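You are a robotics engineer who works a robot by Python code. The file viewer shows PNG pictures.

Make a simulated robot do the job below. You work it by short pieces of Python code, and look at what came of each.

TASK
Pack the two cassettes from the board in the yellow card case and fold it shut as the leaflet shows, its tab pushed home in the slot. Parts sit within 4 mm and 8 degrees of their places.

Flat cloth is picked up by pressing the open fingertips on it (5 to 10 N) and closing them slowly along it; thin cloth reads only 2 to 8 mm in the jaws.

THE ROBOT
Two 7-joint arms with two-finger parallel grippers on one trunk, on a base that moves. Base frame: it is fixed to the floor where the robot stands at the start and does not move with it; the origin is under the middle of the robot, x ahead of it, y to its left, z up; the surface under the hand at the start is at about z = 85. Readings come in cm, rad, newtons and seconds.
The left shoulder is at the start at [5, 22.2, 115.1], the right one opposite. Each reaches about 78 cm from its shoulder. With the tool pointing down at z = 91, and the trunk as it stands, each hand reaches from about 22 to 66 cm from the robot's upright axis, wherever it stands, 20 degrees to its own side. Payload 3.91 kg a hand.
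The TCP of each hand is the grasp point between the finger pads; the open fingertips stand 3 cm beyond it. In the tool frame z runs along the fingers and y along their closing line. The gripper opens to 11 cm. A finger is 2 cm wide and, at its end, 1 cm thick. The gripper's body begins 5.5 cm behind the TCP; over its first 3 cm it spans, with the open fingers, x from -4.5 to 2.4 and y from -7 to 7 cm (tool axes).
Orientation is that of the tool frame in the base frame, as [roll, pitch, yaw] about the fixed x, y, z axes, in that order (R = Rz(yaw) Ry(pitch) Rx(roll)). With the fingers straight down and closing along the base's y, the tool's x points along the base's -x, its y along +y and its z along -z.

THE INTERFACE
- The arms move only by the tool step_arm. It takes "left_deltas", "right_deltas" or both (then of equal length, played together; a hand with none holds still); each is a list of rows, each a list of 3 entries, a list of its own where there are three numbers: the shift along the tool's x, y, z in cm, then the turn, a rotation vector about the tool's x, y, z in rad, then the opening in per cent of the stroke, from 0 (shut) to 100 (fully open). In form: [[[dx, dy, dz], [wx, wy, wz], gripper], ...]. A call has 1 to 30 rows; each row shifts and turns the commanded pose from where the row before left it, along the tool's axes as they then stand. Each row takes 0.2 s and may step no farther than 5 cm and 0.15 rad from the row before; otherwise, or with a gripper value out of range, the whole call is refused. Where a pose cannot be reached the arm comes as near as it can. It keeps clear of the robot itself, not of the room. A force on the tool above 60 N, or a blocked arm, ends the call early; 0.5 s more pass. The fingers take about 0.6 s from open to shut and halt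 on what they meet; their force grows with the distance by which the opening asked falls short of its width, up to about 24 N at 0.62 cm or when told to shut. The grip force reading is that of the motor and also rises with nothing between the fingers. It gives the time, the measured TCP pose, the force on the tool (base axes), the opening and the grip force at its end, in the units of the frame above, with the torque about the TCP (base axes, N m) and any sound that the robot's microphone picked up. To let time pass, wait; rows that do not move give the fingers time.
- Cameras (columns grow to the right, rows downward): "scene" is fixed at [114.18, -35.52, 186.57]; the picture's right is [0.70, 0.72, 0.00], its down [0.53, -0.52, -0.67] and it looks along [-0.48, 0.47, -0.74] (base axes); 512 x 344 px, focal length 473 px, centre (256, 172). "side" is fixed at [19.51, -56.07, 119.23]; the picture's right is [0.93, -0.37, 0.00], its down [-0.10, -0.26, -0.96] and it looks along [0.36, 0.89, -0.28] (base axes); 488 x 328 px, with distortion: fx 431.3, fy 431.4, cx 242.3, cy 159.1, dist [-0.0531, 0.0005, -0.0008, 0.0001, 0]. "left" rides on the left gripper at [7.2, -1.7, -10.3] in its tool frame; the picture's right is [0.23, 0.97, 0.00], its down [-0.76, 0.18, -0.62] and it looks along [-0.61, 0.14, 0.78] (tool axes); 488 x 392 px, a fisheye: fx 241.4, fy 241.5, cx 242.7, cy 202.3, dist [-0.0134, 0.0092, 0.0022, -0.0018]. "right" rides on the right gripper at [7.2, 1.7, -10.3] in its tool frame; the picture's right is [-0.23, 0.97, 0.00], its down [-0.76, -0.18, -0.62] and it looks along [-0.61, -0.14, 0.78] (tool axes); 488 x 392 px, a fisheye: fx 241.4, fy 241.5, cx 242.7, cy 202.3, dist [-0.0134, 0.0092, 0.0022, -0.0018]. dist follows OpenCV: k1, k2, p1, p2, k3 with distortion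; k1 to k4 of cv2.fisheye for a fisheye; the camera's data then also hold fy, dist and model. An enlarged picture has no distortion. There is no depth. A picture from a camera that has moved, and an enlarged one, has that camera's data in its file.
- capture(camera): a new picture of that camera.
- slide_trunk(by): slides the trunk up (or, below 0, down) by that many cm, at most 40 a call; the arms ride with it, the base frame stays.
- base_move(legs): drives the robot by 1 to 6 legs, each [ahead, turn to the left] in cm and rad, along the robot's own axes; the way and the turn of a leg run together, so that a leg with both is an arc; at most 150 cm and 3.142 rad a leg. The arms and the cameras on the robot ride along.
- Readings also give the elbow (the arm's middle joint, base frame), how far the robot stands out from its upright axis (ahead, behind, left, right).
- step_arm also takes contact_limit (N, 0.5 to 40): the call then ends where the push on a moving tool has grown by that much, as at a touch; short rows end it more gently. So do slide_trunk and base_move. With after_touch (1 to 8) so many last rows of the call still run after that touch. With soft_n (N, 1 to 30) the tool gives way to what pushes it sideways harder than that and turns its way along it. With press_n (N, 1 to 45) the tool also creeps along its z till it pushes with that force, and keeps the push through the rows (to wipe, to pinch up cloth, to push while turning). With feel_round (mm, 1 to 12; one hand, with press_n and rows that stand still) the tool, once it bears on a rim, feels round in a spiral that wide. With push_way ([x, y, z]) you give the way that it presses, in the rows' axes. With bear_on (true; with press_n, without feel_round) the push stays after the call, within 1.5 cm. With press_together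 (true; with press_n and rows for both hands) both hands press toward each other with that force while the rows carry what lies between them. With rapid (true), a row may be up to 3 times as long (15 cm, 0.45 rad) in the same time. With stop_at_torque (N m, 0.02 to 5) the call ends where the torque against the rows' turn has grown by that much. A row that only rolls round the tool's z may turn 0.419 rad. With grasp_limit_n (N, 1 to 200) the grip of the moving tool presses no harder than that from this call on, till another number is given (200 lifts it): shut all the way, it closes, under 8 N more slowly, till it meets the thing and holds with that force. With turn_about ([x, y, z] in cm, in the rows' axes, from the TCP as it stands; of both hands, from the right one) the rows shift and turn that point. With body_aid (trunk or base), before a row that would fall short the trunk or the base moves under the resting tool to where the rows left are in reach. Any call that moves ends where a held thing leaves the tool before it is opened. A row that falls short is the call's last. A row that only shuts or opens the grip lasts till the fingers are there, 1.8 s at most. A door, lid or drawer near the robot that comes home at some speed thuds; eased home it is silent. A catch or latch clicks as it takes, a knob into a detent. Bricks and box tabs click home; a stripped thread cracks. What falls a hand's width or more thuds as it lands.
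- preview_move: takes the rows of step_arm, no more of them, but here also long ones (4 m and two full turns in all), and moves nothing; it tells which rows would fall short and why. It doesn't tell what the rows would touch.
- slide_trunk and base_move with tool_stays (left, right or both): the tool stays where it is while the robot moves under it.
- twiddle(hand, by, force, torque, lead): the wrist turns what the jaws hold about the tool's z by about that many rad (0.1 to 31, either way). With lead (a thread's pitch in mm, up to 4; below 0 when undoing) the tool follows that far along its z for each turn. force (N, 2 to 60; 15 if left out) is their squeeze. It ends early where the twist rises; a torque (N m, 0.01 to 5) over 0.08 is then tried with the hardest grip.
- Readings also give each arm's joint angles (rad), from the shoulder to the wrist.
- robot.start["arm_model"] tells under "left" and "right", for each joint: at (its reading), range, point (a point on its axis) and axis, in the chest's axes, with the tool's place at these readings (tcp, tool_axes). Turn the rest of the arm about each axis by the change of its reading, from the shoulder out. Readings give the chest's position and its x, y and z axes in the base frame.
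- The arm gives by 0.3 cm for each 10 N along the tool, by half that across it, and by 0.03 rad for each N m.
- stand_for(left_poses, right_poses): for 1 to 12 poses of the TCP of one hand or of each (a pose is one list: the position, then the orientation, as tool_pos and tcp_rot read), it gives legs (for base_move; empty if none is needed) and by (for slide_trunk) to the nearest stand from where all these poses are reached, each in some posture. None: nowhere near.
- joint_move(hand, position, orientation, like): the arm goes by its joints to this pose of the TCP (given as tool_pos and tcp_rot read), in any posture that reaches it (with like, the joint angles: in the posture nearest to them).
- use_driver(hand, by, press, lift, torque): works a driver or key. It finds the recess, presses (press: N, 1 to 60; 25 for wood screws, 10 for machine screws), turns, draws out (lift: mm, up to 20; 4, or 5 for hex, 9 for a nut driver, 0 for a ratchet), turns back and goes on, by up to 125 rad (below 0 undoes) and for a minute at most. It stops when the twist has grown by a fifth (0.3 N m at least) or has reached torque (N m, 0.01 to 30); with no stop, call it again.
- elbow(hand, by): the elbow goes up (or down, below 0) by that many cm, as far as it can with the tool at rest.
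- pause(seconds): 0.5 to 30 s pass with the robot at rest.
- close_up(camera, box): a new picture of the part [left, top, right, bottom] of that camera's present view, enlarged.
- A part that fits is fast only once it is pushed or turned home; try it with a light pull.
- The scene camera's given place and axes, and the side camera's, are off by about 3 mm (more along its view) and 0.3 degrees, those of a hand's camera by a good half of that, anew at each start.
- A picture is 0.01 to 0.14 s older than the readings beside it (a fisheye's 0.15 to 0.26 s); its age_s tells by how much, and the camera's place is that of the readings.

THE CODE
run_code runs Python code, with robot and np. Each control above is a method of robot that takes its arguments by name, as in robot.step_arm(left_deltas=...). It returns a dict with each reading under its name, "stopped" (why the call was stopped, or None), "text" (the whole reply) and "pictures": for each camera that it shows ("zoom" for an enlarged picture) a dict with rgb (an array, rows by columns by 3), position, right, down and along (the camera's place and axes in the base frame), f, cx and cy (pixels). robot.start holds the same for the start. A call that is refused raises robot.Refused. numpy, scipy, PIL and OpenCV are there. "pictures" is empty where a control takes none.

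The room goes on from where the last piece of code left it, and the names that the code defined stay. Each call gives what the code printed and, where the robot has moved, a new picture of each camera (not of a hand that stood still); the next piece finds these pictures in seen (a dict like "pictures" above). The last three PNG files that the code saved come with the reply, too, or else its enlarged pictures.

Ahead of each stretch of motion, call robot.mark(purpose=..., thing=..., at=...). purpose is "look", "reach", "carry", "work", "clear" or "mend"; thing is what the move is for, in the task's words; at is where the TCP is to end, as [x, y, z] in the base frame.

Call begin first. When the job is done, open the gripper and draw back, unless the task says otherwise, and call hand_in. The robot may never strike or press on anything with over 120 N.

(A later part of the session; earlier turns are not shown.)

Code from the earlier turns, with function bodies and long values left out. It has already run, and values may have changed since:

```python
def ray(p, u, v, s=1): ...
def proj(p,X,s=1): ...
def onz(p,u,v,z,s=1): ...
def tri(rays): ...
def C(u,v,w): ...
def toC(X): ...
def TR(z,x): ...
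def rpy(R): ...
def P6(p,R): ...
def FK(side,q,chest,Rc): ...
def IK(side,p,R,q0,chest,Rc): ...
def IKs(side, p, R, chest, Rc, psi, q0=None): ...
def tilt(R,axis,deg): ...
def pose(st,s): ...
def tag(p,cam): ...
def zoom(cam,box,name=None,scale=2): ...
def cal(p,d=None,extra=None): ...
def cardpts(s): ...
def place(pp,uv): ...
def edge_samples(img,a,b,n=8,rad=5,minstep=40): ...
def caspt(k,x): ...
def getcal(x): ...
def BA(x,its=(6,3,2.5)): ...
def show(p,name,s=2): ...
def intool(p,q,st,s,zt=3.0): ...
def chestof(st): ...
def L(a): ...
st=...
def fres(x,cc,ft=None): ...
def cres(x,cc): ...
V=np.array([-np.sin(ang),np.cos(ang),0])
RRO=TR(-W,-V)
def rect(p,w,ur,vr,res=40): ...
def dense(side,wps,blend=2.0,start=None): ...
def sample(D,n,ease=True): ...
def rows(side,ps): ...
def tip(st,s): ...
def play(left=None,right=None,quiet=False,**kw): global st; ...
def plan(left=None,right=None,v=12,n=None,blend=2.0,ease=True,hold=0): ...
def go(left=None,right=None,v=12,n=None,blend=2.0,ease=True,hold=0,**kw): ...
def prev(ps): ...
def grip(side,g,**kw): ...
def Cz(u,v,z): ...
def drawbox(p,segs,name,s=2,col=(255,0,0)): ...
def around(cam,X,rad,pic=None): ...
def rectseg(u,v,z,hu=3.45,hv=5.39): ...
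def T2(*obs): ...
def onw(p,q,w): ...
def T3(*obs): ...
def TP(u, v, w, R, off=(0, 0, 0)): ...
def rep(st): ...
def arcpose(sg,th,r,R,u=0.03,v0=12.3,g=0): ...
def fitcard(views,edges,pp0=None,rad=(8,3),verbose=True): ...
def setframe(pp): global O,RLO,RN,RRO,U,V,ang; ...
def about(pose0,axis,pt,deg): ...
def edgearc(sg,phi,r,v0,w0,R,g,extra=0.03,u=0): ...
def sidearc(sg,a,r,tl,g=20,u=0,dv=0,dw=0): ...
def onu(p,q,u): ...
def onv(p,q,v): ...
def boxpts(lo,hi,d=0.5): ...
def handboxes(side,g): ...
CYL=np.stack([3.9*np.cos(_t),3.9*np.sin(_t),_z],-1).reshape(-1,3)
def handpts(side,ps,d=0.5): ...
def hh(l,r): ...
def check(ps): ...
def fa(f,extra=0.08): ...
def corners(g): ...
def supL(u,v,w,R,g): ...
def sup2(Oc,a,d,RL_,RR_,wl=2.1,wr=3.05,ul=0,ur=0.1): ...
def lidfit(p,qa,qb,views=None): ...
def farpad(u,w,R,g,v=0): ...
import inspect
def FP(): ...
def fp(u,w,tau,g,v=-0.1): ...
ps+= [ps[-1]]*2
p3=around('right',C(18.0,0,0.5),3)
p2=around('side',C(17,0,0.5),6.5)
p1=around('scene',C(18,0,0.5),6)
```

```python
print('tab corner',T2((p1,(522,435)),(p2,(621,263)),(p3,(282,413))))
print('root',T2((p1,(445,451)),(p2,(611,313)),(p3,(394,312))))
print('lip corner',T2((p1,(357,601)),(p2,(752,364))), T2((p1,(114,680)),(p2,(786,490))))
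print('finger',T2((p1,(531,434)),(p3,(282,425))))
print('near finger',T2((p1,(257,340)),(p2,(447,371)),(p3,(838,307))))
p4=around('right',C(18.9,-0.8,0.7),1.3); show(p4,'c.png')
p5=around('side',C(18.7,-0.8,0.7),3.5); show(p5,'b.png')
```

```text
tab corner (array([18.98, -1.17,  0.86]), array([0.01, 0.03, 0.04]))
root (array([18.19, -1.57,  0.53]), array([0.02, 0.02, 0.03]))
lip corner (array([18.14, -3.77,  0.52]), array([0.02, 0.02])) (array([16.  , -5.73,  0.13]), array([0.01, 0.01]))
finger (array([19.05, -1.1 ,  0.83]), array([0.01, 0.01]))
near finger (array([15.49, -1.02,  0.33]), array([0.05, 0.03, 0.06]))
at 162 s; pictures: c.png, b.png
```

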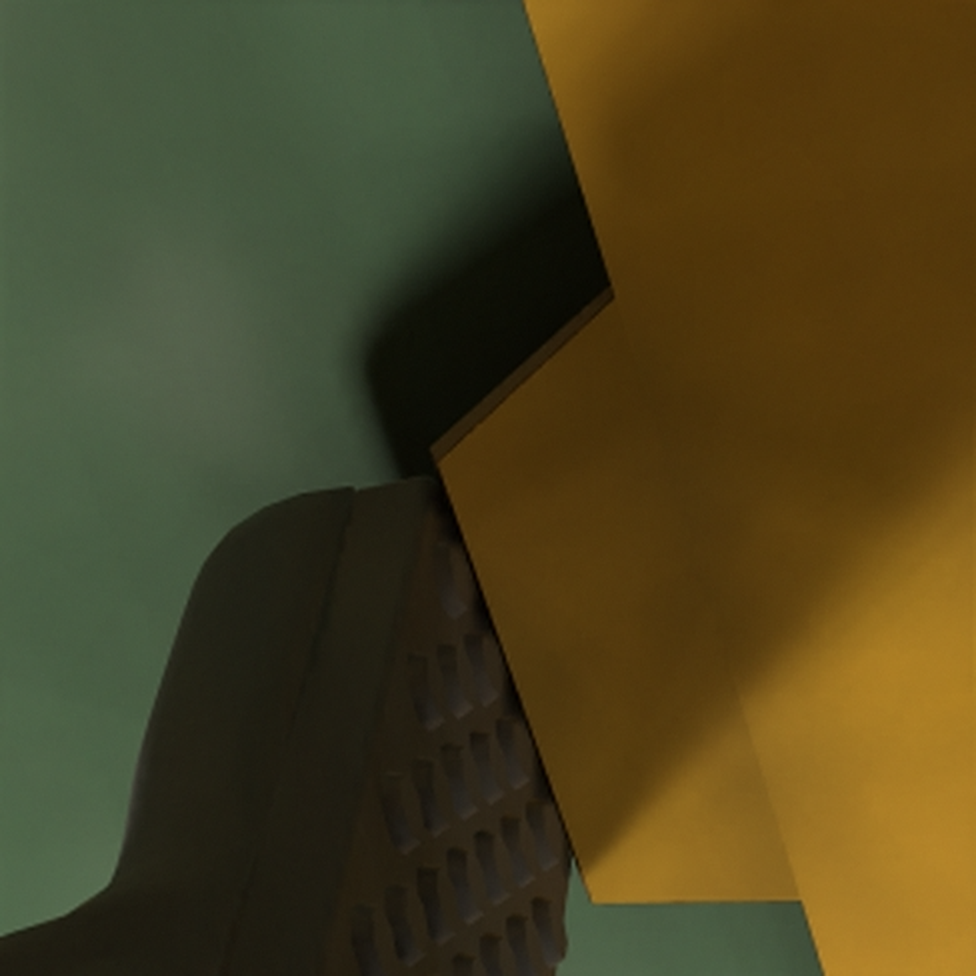

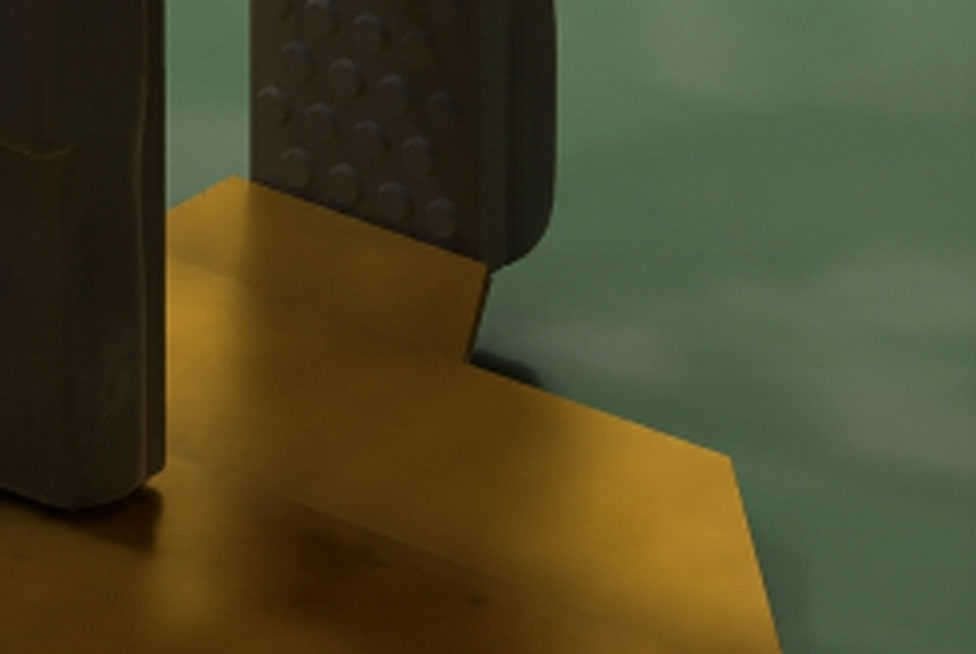

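```python
ps=[fp(18.48,0.65,-5.2,30),fp(18.36,0.66,-5.2,30),fp(18.22,0.70,-5.5,30),fp(18.08,0.70,-5.5,30),fp(17.95,0.66,-5.5,30)]
ps+= [ps[-1]]*2
play(right=ps,quiet=True); FP()
p3=around('right',C(18.0,0,0.5),3); show(p3,'c.png')
p2=around('side',C(17,0,0.5),6.5); show(p2,'b.png')
p1=around('scene',C(18,0,0.5),6); show(p1,'a.png')
```

```text
far pad [18.07 -0.    0.77] F right uvw [ 1.16 -0.32  0.3 ] F left [-2.49  1.34  7.8 ] M [0.03, -0.04, -0.02] 8
at 163 s; pictures: scene, right, side, c.png, b.png, a.png
```

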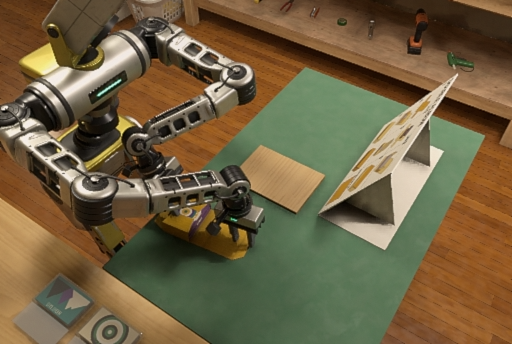

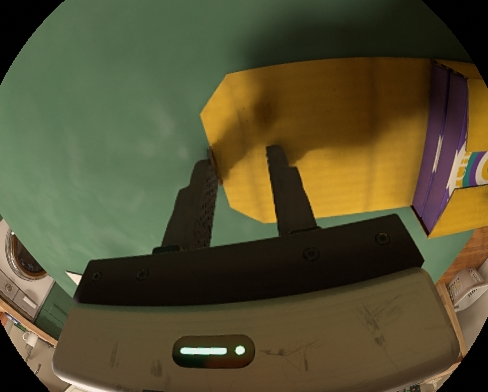

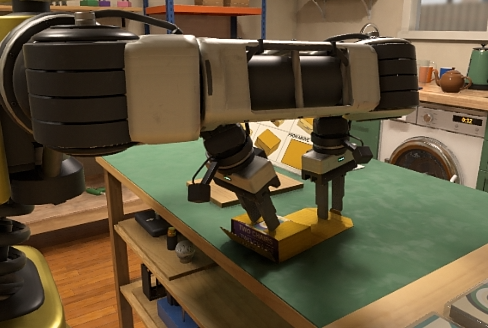

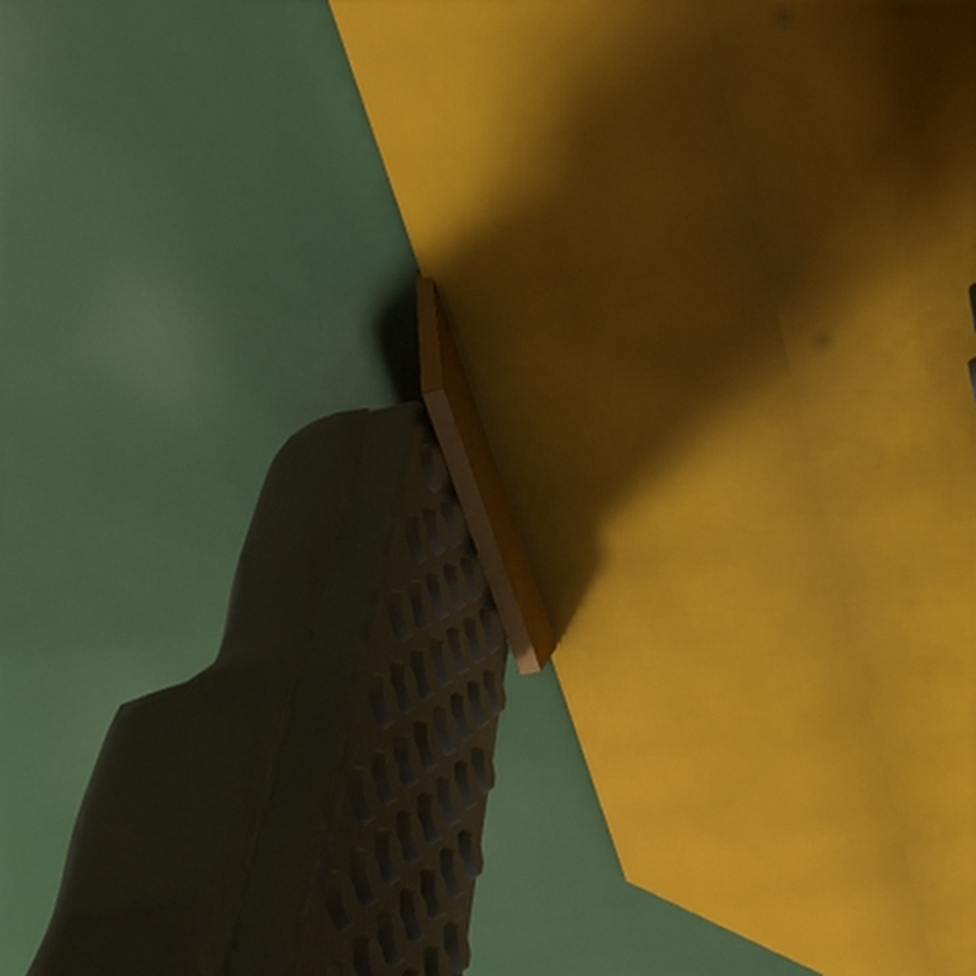

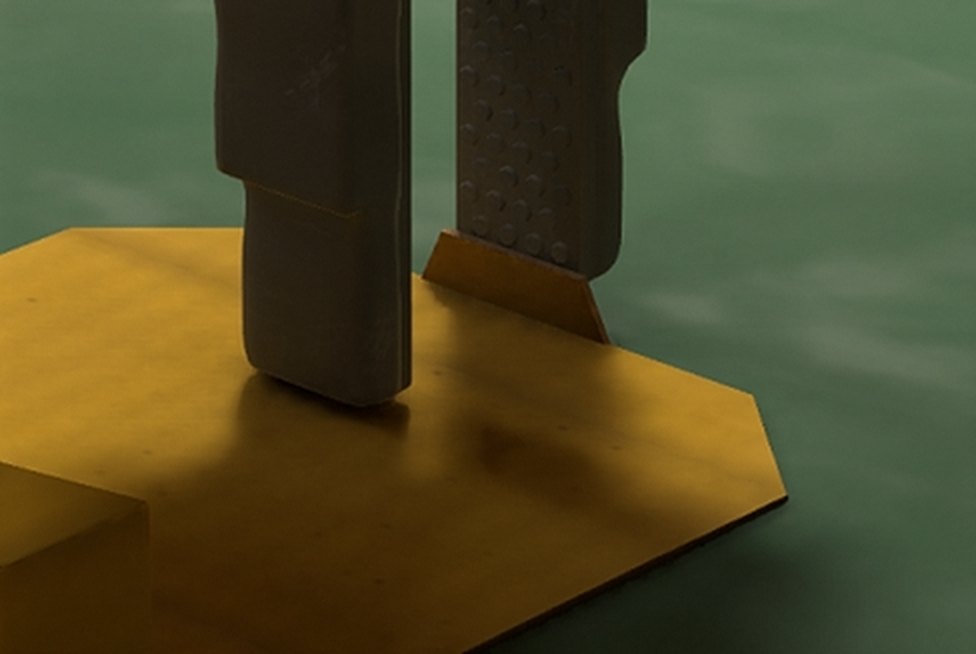

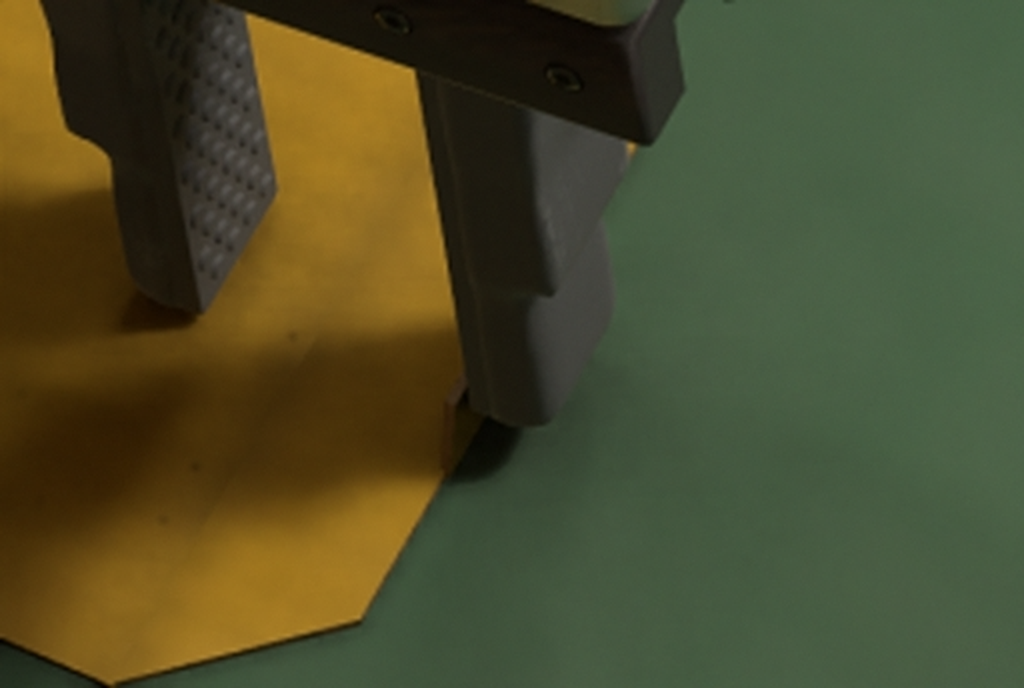

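```python
ps=[fp(17.78,0.64,-5.2,30),fp(17.57,0.58,-4.5,30),fp(17.40,0.45,-3.4,30)]
ps+= [ps[-1]]*1
play(right=ps,quiet=True); FP()
p3=around('right',C(17.6,0,0.5),3); show(p3,'c.png')
p2=around('side',C(17,0,0.5),6.5); show(p2,'b.png')
p1=around('scene',C(18,0,0.5),6); show(p1,'a.png')
```

```text
far pad [17.49 -0.06  0.39] F right uvw [-0.06  0.13  1.4 ] F left [-1.79  0.34  7.4 ] M [-0.03, 0.06, 0.01] 8
at 165 s; pictures: scene, right, side, c.png, b.png, a.png
```

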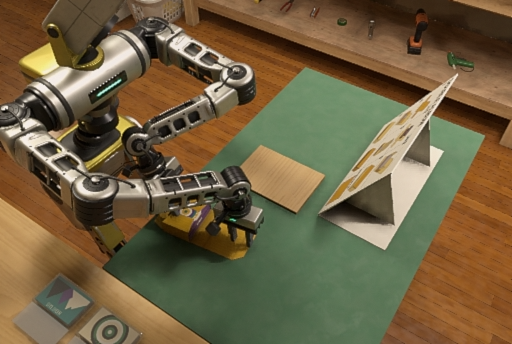

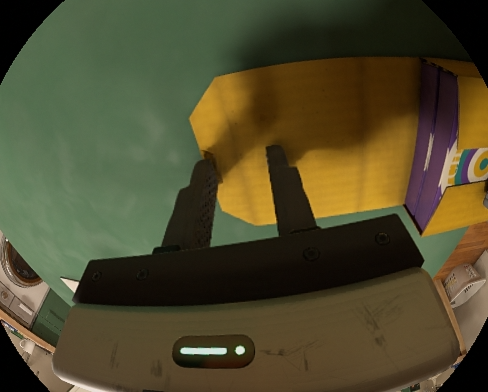

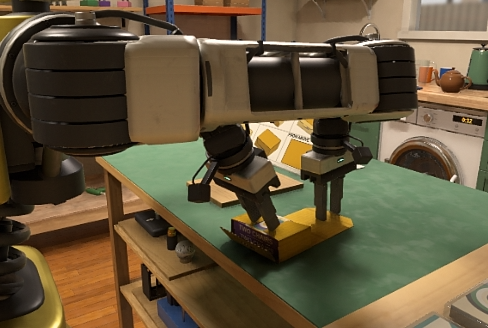

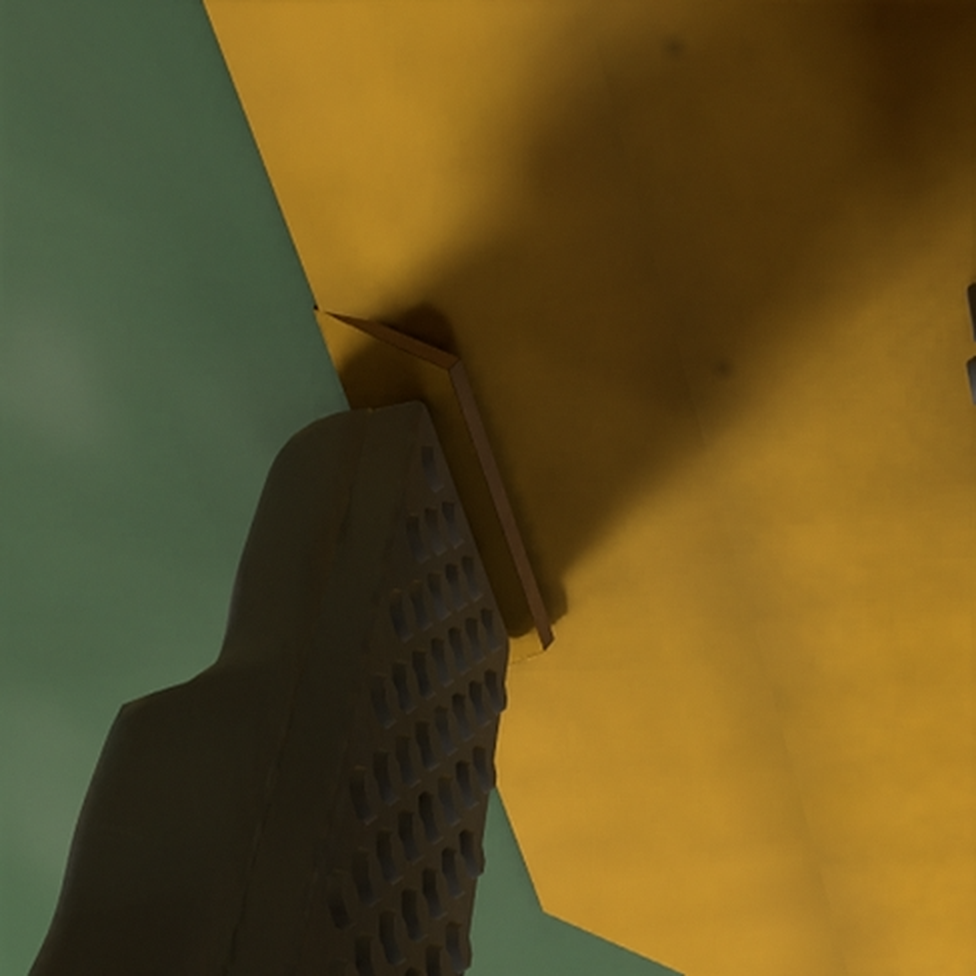

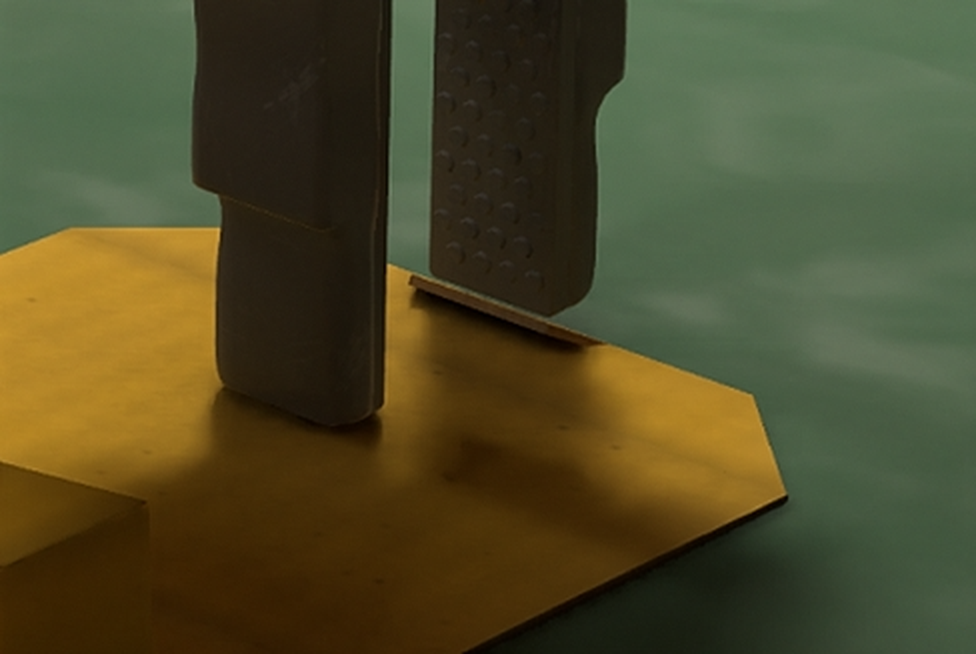

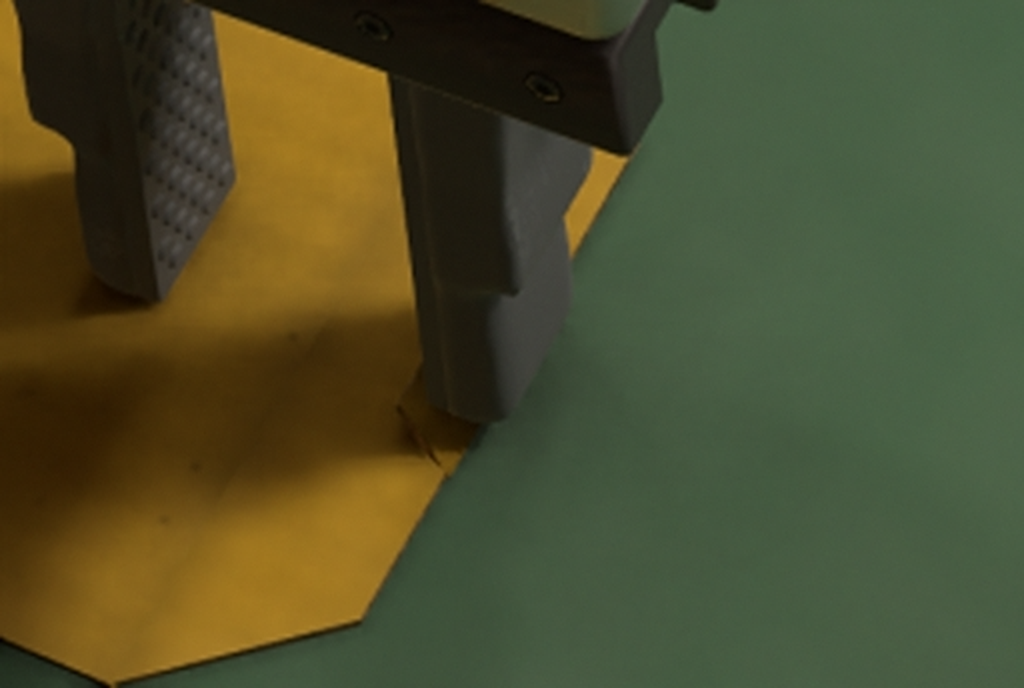

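```python
print('tab tip',T2((p1,(398,407)),(p2,(550,324)),(p3,(449,369))))
ps=[fp(17.55,0.66,-3.4,30),fp(17.95,0.85,-2.5,30),fp(18.5,0.85,-1,28),fp(18.85,0.7,0.5,22),fp(18.88,0.5,1.5,17),fp(18.85,0.33,2,14)]
ps+= [ps[-1]]*1
robot.mark(purpose='reach',thing='tab of the card case',at=L(ps[-1][0]))
play(right=ps,quiet=True); FP()
p3=around('right',C(18,0,0.5),3); show(p3,'c.png')
p2=around('side',C(17,0,0.5),6.5); show(p2,'b.png')
p1=around('scene',C(18,0,0.5),6); show(p1,'a.png')
```

```text
tab tip (array([17.48, -1.19,  0.5 ]), array([0.1 , 0.08, 0.15]))
far pad [18.83 -0.08  0.22] F right uvw [-0.13  0.8  -0.9 ] F left [-1.76  0.43  8.  ] M [0.0, -0.01, -0.03] 8
at 166 s; pictures: scene, right, side, c.png, b.png, a.png
```

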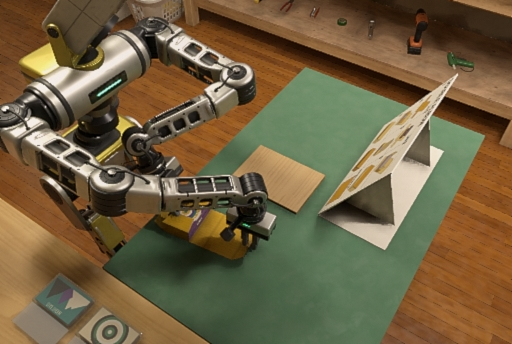

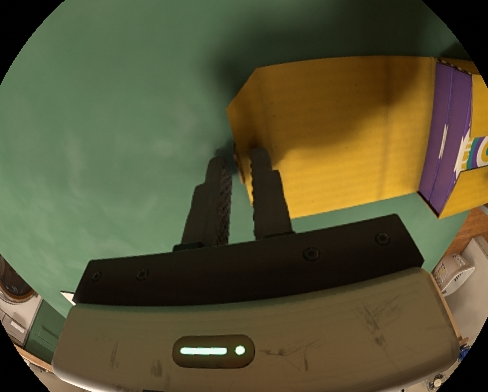

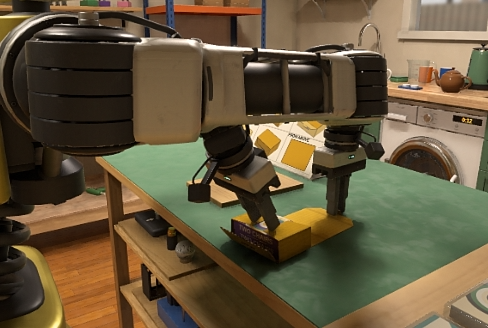

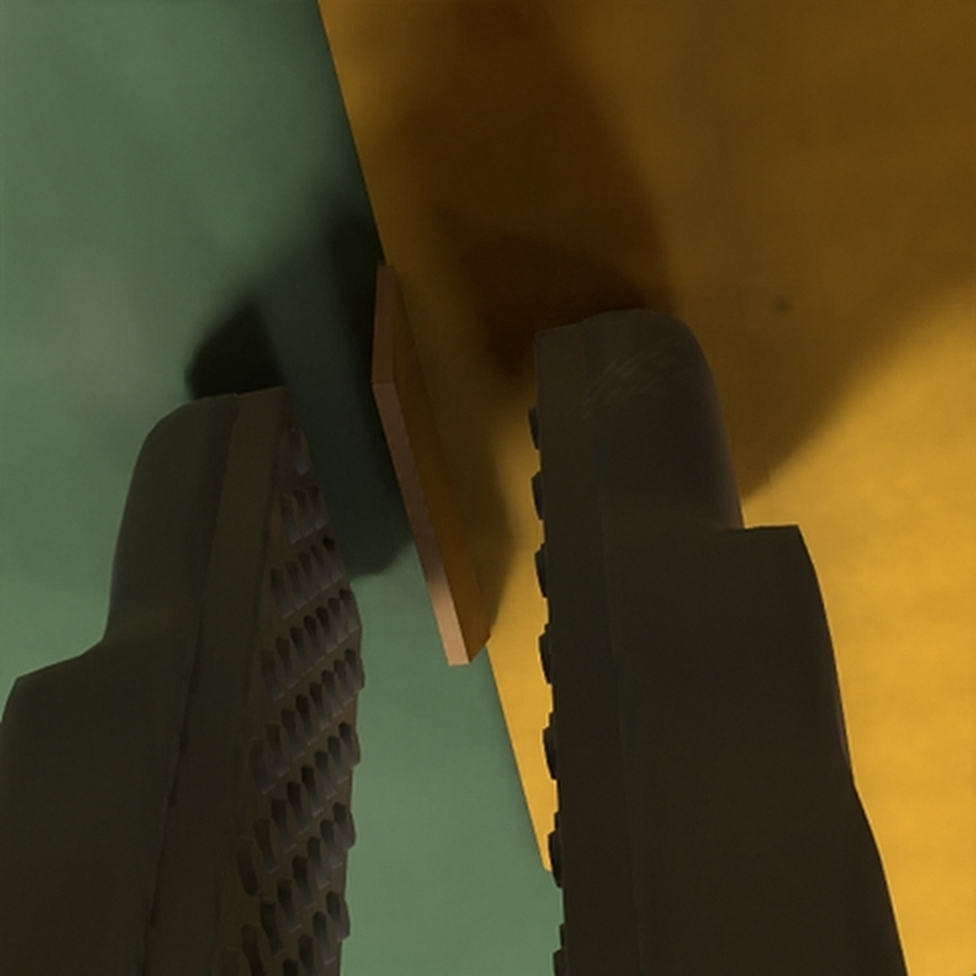

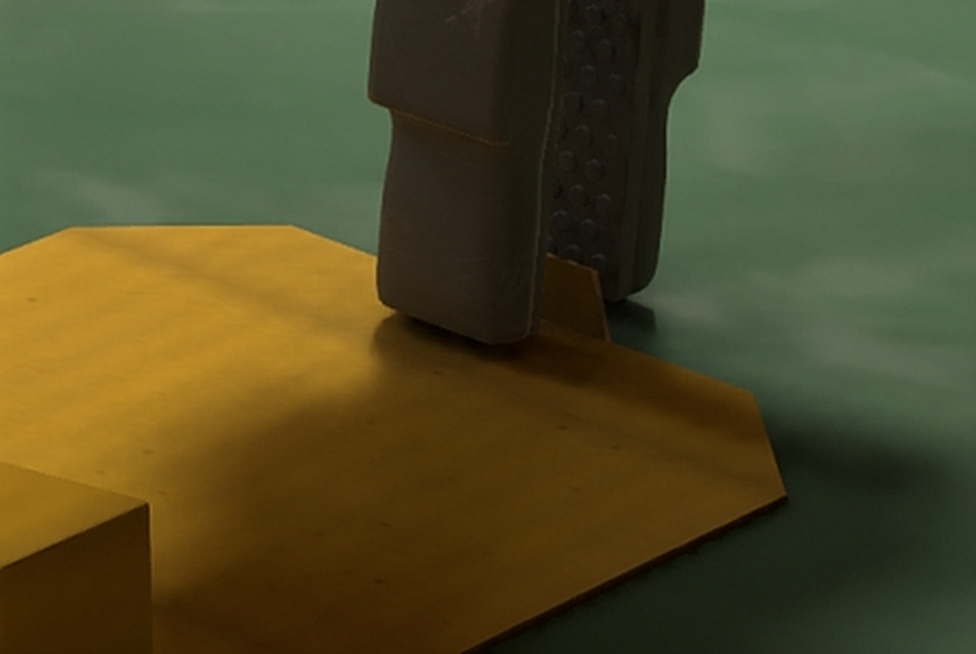

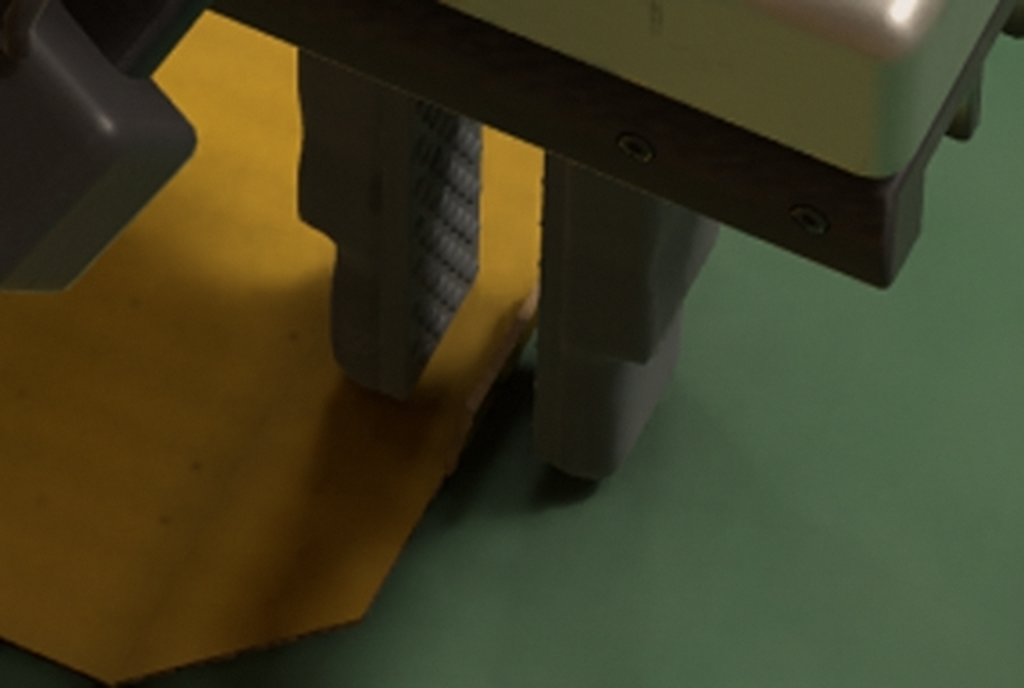

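```python
a_,_=T2((p1,(467,406)),(p2,(594,271)),(p3,(393,383))); b_,_=T2((p1,(445,472)),(p2,(607,342)),(p3,(394,266)))
print(a_,b_,np.degrees(np.arctan2(a_[2]-b_[2],a_[0]-b_[0])))
print(CYL.min(0),CYL.max(0))
```

```text
[18.26 -1.23  0.97] [18.15 -1.6   0.1 ] 83.08818915954616
[ -3.88  -3.9  -23.  ] [  3.9   3.9 -11.1]
at 166 s; pictures: none, as the robot has not moved
```

```python
H1=np.array([3.82,0.07])
def e2(a): return np.array([np.cos(np.radians(a)),np.sin(np.radians(a))])
def chain(t1,t2,t3=0,t4=83):
    h2=H1+4.0*e2(t1); h3=h2+8.15*e2(t1+t2); h4=h3+2.2*e2(t1+t2+t3); return h2,h3,h4,h4+0.9*e2(t1+t2+t3+t4)
def pinchpose(th,thmax,g=0):
    t1=0.55*th; t2=0.45*th
    ta=84+th-12*min(1,th/30)
    p=chain(t1,t2)[2]+0.22*e2(ta)+np.array([-0.04,0]); R=tilt(RRO,V,90-ta)
    return [TP(p[0],-0.1,p[1],R),R,g]
for thm in (50,56,62):
    ps={'right':[pinchpose(t,thm) for t in np.linspace(0,thm,10)]}
    prev(ps); check(ps)
```

```text
preview: every row is in reach
hand gap [14.4 13.9 13.1 12.2 11.3 10.4  9.1  7.8  6.4  4.8]
right lowest [0.2 1.5 2.7 3.8 4.9 6.  7.  7.9 8.7 9.5]
preview: every row is in reach
hand gap [14.4 13.8 12.9 11.9 10.8  9.7  8.2  6.6  4.8  3. ]
right lowest [ 0.2  1.6  3.   4.2  5.4  6.6  7.6  8.6  9.5 10.3]
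preview: every row is in reach
hand gap [14.4 13.7 12.7 11.5 10.4  8.9  7.1  5.3  3.3  0.4]
right lowest [ 0.2  1.8  3.2  4.6  5.9  7.2  8.3  9.3 10.2 10.9]
at 166 s; pictures: scene, side
```

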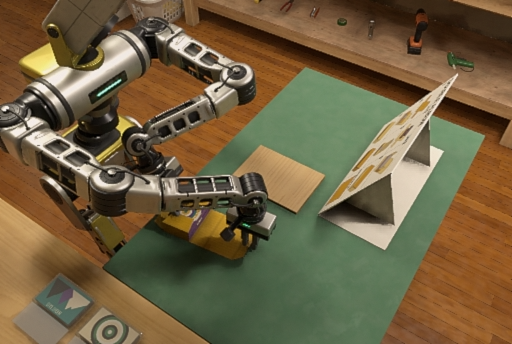

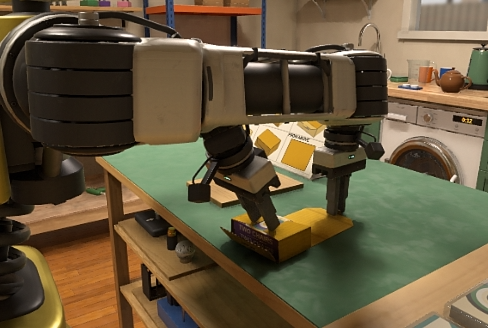

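```python
p0=pinchpose(0,52,14)
robot.mark(purpose='work',thing='lid of the card case',at=L(pinchpose(52,52)[0]))
play(right=[p0,p0],quiet=True)
grip('right',0,grasp_limit_n=8,quiet=True); print(st['right_finger_gap'],st['right_finger_force']); FP()
p3=around('right',C(18,0,0.5),3); show(p3,'c.png')
t=np.arange(1,13)/12; t=0.25*t+0.75*(3*t*t-2*t**3)
ps=[pinchpose(52*a,52) for a in t]
play(right=ps,quiet=True); FP(); print(st['right_finger_gap'],st['right_finger_force'])
p2=around('side',C(8,0,6),17); show(p2,'b.png')
p1=around('scene',C(9,0,6),14); show(p1,'a.png')
```

```text
0.07 24.2
far pad [18.31 -0.13  0.18] F right uvw [-1.99  0.09  0.4 ] F left [-0.63  0.02  7.1 ] M [-0.02, 0.06, -0.07] 8
far pad [13.73  0.05 10.18] F right uvw [0.3  1.38 0.7 ] F left [ 0.69 -1.32  6.7 ] M [-0.02, -0.02, 0.01] 8
0.07 24.1
at 171 s; pictures: scene, right, side, c.png, b.png, a.png
```

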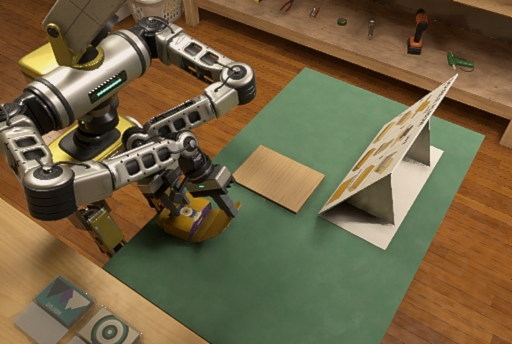

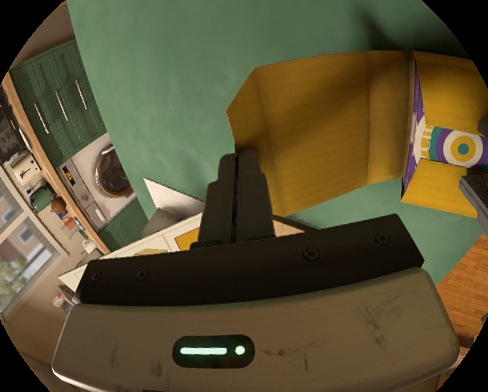

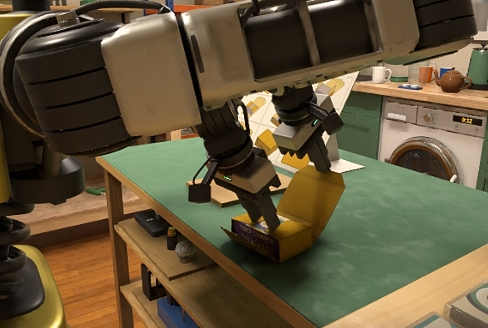

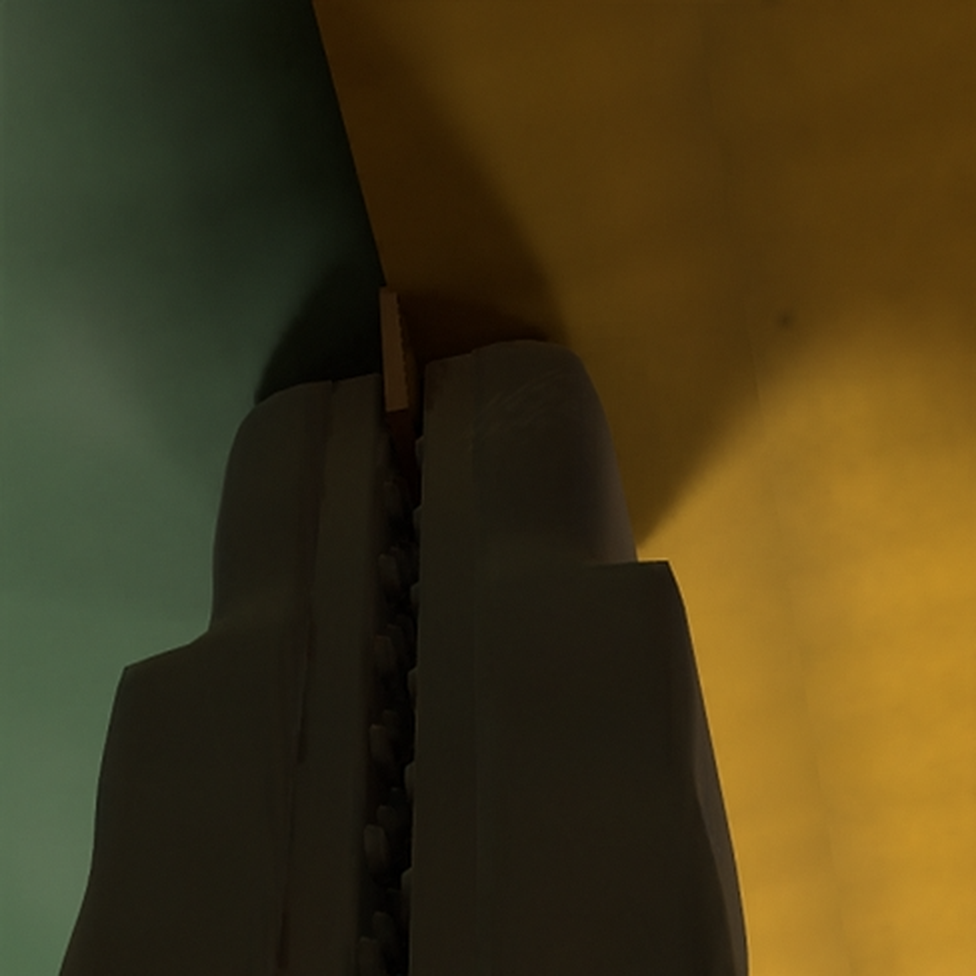

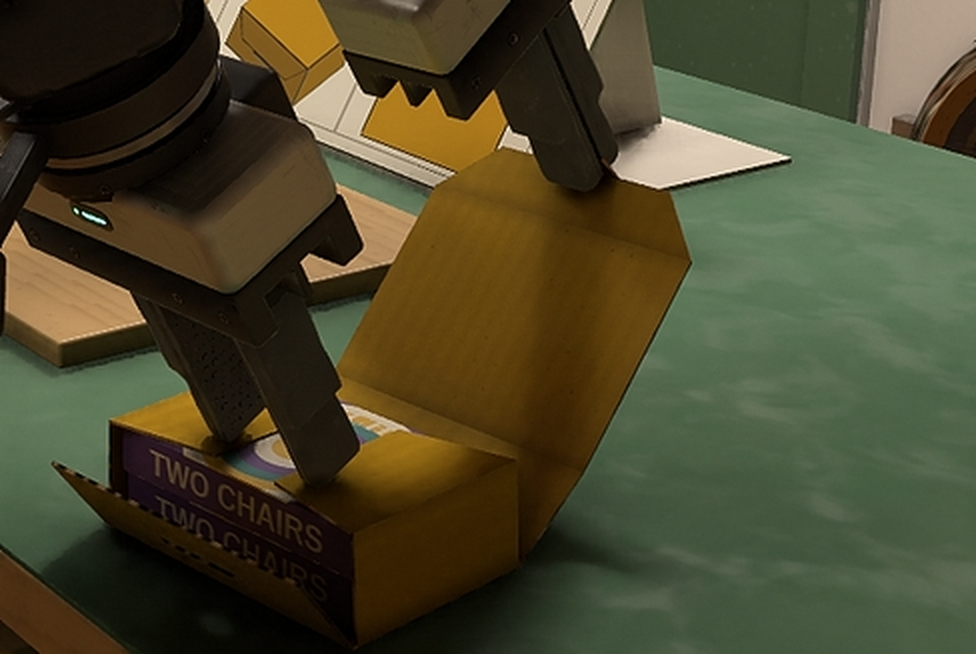

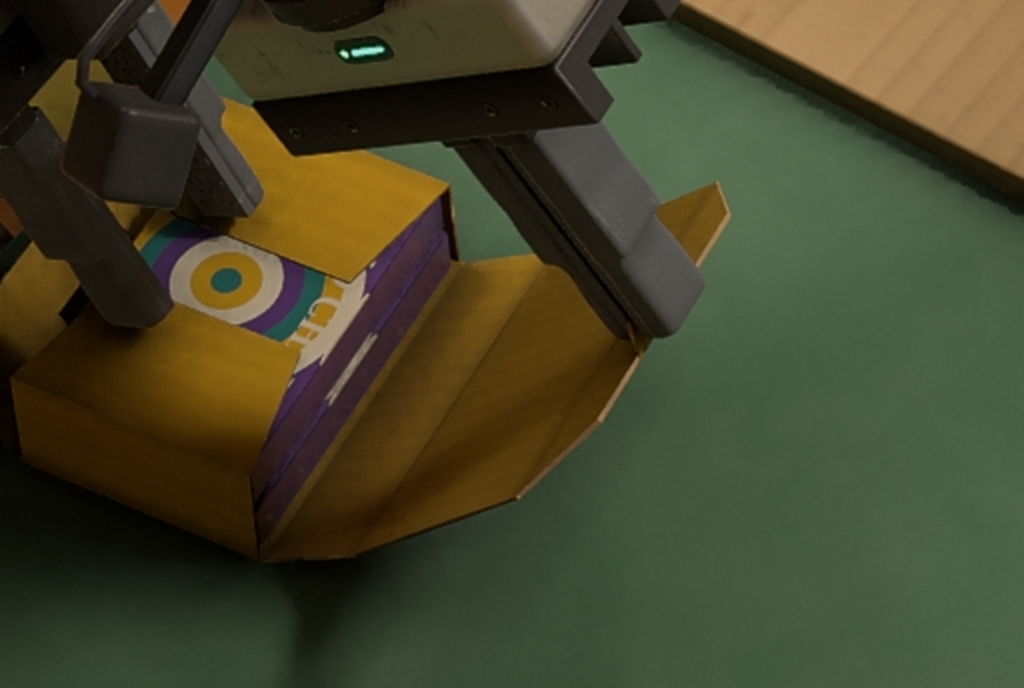

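```python
p1=around('scene',C(3.5,0,1.5),8); show(p1,'a.png')
p2=around('side',C(-2.5,0,1.8),8); show(p2,'b.png')
p3=around('right',C(3.8,0,1.5),8); show(p3,'c.png')
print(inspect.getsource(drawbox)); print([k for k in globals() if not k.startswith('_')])
```

```text
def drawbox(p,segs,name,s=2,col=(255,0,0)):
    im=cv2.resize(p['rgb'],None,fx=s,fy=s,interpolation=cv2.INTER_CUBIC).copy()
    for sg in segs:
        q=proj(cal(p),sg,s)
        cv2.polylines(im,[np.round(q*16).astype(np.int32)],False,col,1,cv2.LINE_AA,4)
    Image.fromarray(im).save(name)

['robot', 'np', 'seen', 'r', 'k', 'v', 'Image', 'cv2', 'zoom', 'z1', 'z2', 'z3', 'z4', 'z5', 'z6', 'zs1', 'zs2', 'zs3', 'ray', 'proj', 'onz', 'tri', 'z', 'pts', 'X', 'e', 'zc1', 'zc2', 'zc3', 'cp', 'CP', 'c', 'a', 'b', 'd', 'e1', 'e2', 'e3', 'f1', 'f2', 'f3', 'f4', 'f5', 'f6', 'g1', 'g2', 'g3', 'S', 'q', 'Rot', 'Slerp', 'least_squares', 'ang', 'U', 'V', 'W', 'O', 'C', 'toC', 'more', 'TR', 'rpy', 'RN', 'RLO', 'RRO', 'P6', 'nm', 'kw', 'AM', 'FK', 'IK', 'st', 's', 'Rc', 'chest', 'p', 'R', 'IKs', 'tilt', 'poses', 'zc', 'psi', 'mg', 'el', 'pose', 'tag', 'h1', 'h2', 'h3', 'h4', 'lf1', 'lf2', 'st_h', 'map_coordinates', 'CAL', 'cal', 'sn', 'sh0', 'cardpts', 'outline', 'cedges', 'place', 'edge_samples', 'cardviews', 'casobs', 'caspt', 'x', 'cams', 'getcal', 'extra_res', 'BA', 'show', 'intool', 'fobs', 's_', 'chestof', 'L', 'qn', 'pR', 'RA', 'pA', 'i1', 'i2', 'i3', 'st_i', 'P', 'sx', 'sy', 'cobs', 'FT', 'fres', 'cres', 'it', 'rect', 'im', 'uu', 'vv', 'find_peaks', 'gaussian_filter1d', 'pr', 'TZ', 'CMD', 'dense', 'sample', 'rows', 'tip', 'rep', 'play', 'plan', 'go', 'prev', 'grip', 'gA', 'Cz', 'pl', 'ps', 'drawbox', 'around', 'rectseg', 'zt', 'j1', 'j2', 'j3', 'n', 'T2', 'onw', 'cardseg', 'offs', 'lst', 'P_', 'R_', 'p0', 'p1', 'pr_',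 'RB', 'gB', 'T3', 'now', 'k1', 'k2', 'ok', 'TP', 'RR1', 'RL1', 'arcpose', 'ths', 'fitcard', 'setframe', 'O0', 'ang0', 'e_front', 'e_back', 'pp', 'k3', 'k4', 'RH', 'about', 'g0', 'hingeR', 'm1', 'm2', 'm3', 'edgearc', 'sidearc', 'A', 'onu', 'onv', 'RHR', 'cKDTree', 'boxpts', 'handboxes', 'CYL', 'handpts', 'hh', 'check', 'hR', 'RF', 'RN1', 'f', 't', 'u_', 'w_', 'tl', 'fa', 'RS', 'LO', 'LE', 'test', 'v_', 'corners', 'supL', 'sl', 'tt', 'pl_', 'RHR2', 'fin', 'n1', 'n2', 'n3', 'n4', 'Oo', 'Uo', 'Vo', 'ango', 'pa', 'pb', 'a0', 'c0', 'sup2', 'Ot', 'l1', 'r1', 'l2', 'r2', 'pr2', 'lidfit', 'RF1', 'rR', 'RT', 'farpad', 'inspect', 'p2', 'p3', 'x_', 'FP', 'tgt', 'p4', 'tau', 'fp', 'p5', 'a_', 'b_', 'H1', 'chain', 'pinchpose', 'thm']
at 171 s; pictures: a.png, b.png, c.png
```

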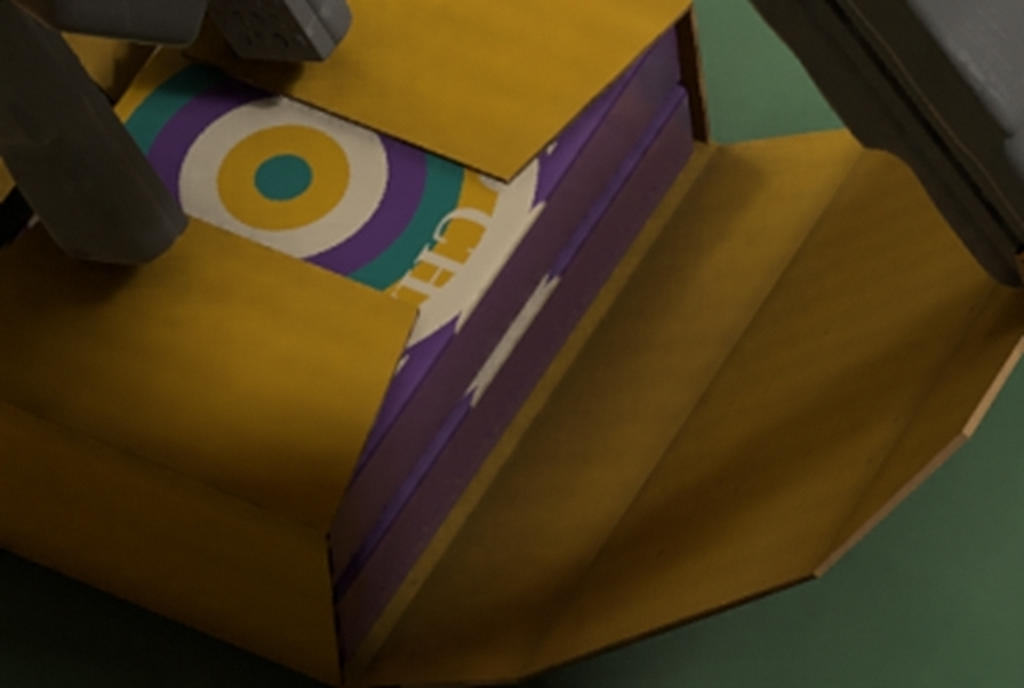

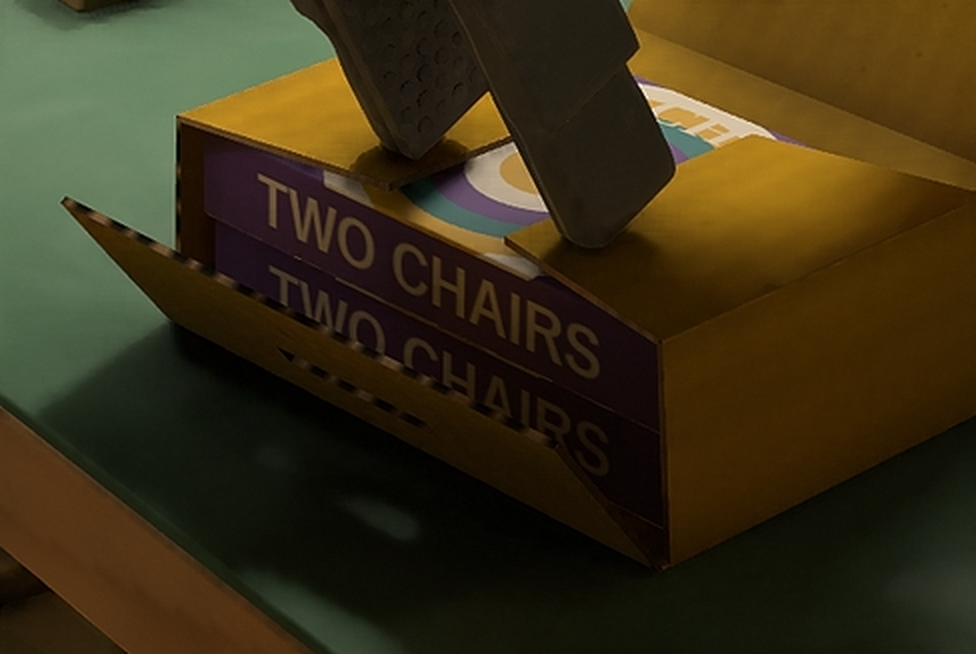

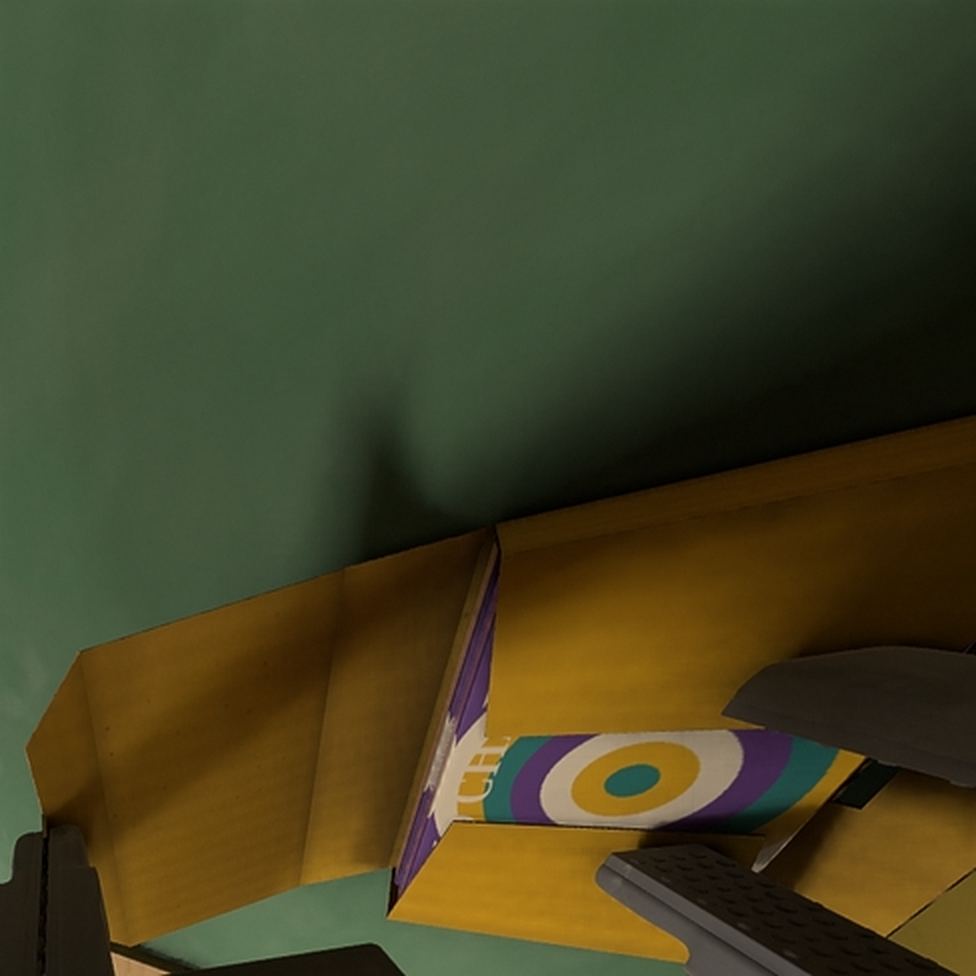

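```python
print('A back bottom', onw(p1,(694,142),0.135), onw(p1,(345,667),0.135), onw(p1,(520,402),0.135))
print('crease', onw(p1,(714,143),0.135), onw(p1,(356,676),0.135))
print('side wall back bottom L', onw(p1,(709,143),0.135),' R', onw(p1,(345,683),0.07),' R top', onw(p1,(328,533),3.76),'L top',onw(p1,(692,3),3.76))
print('A back top', onw(p1,(685,88),1.78), onw(p1,(336,606),1.78))
print('B back top', onw(p1,(675,25),3.42), onw(p1,(345,490),3.42), 'B bottom',onw(p1,(680,83),1.78))
print('front: B bottom-left', onw(p2,(206,213),1.78),'B bottom right', onw(p2,(658,432),1.78),'A top-left',onw(p2,(215,218),1.78),'A bottom right',onw(p2,(660,525),0.135))
print('side wall front: L top', onv(p2,(178,117),5.75),' R top', onv(p2,(662,341),-5.78),'R bottom',onw(p2,(668,567),0.07))
print('front wall tips', onv(p2,(63,200),5.7), onv(p2,(556,441),-5.7))
```

```text
A back bottom [3.72 5.58 0.14] [ 3.84 -5.41  0.14] [ 3.76 -0.02  0.14]
crease [4.02 5.7  0.14] [ 4.07 -5.48  0.14]
side wall back bottom L [3.95 5.67 0.14]  R [ 3.96 -5.62  0.07]  R top [ 3.98 -5.41  3.76] L top [3.95 5.64 3.76]
A back top [3.79 5.41 1.78] [ 3.88 -5.41  1.78]
B back top [3.77 5.36 3.42] [ 3.66 -4.45  3.42] B bottom [3.67 5.46 1.78]
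front: B bottom-left [-3.24  5.54  1.78] B bottom right [-3.19 -4.94  1.78] A top-left [-3.26  5.29  1.78] A bottom right [-3.06 -4.92  0.14]
side wall front: L top [-3.68  5.75  3.61]  R top [-4.08 -5.78  3.93] R bottom [-3.82 -5.79  0.07]
front wall tips [-6.23  5.7   2.9 ] [-6.22 -5.7   3.01]
at 171 s; pictures: none, as the robot has not moved
```

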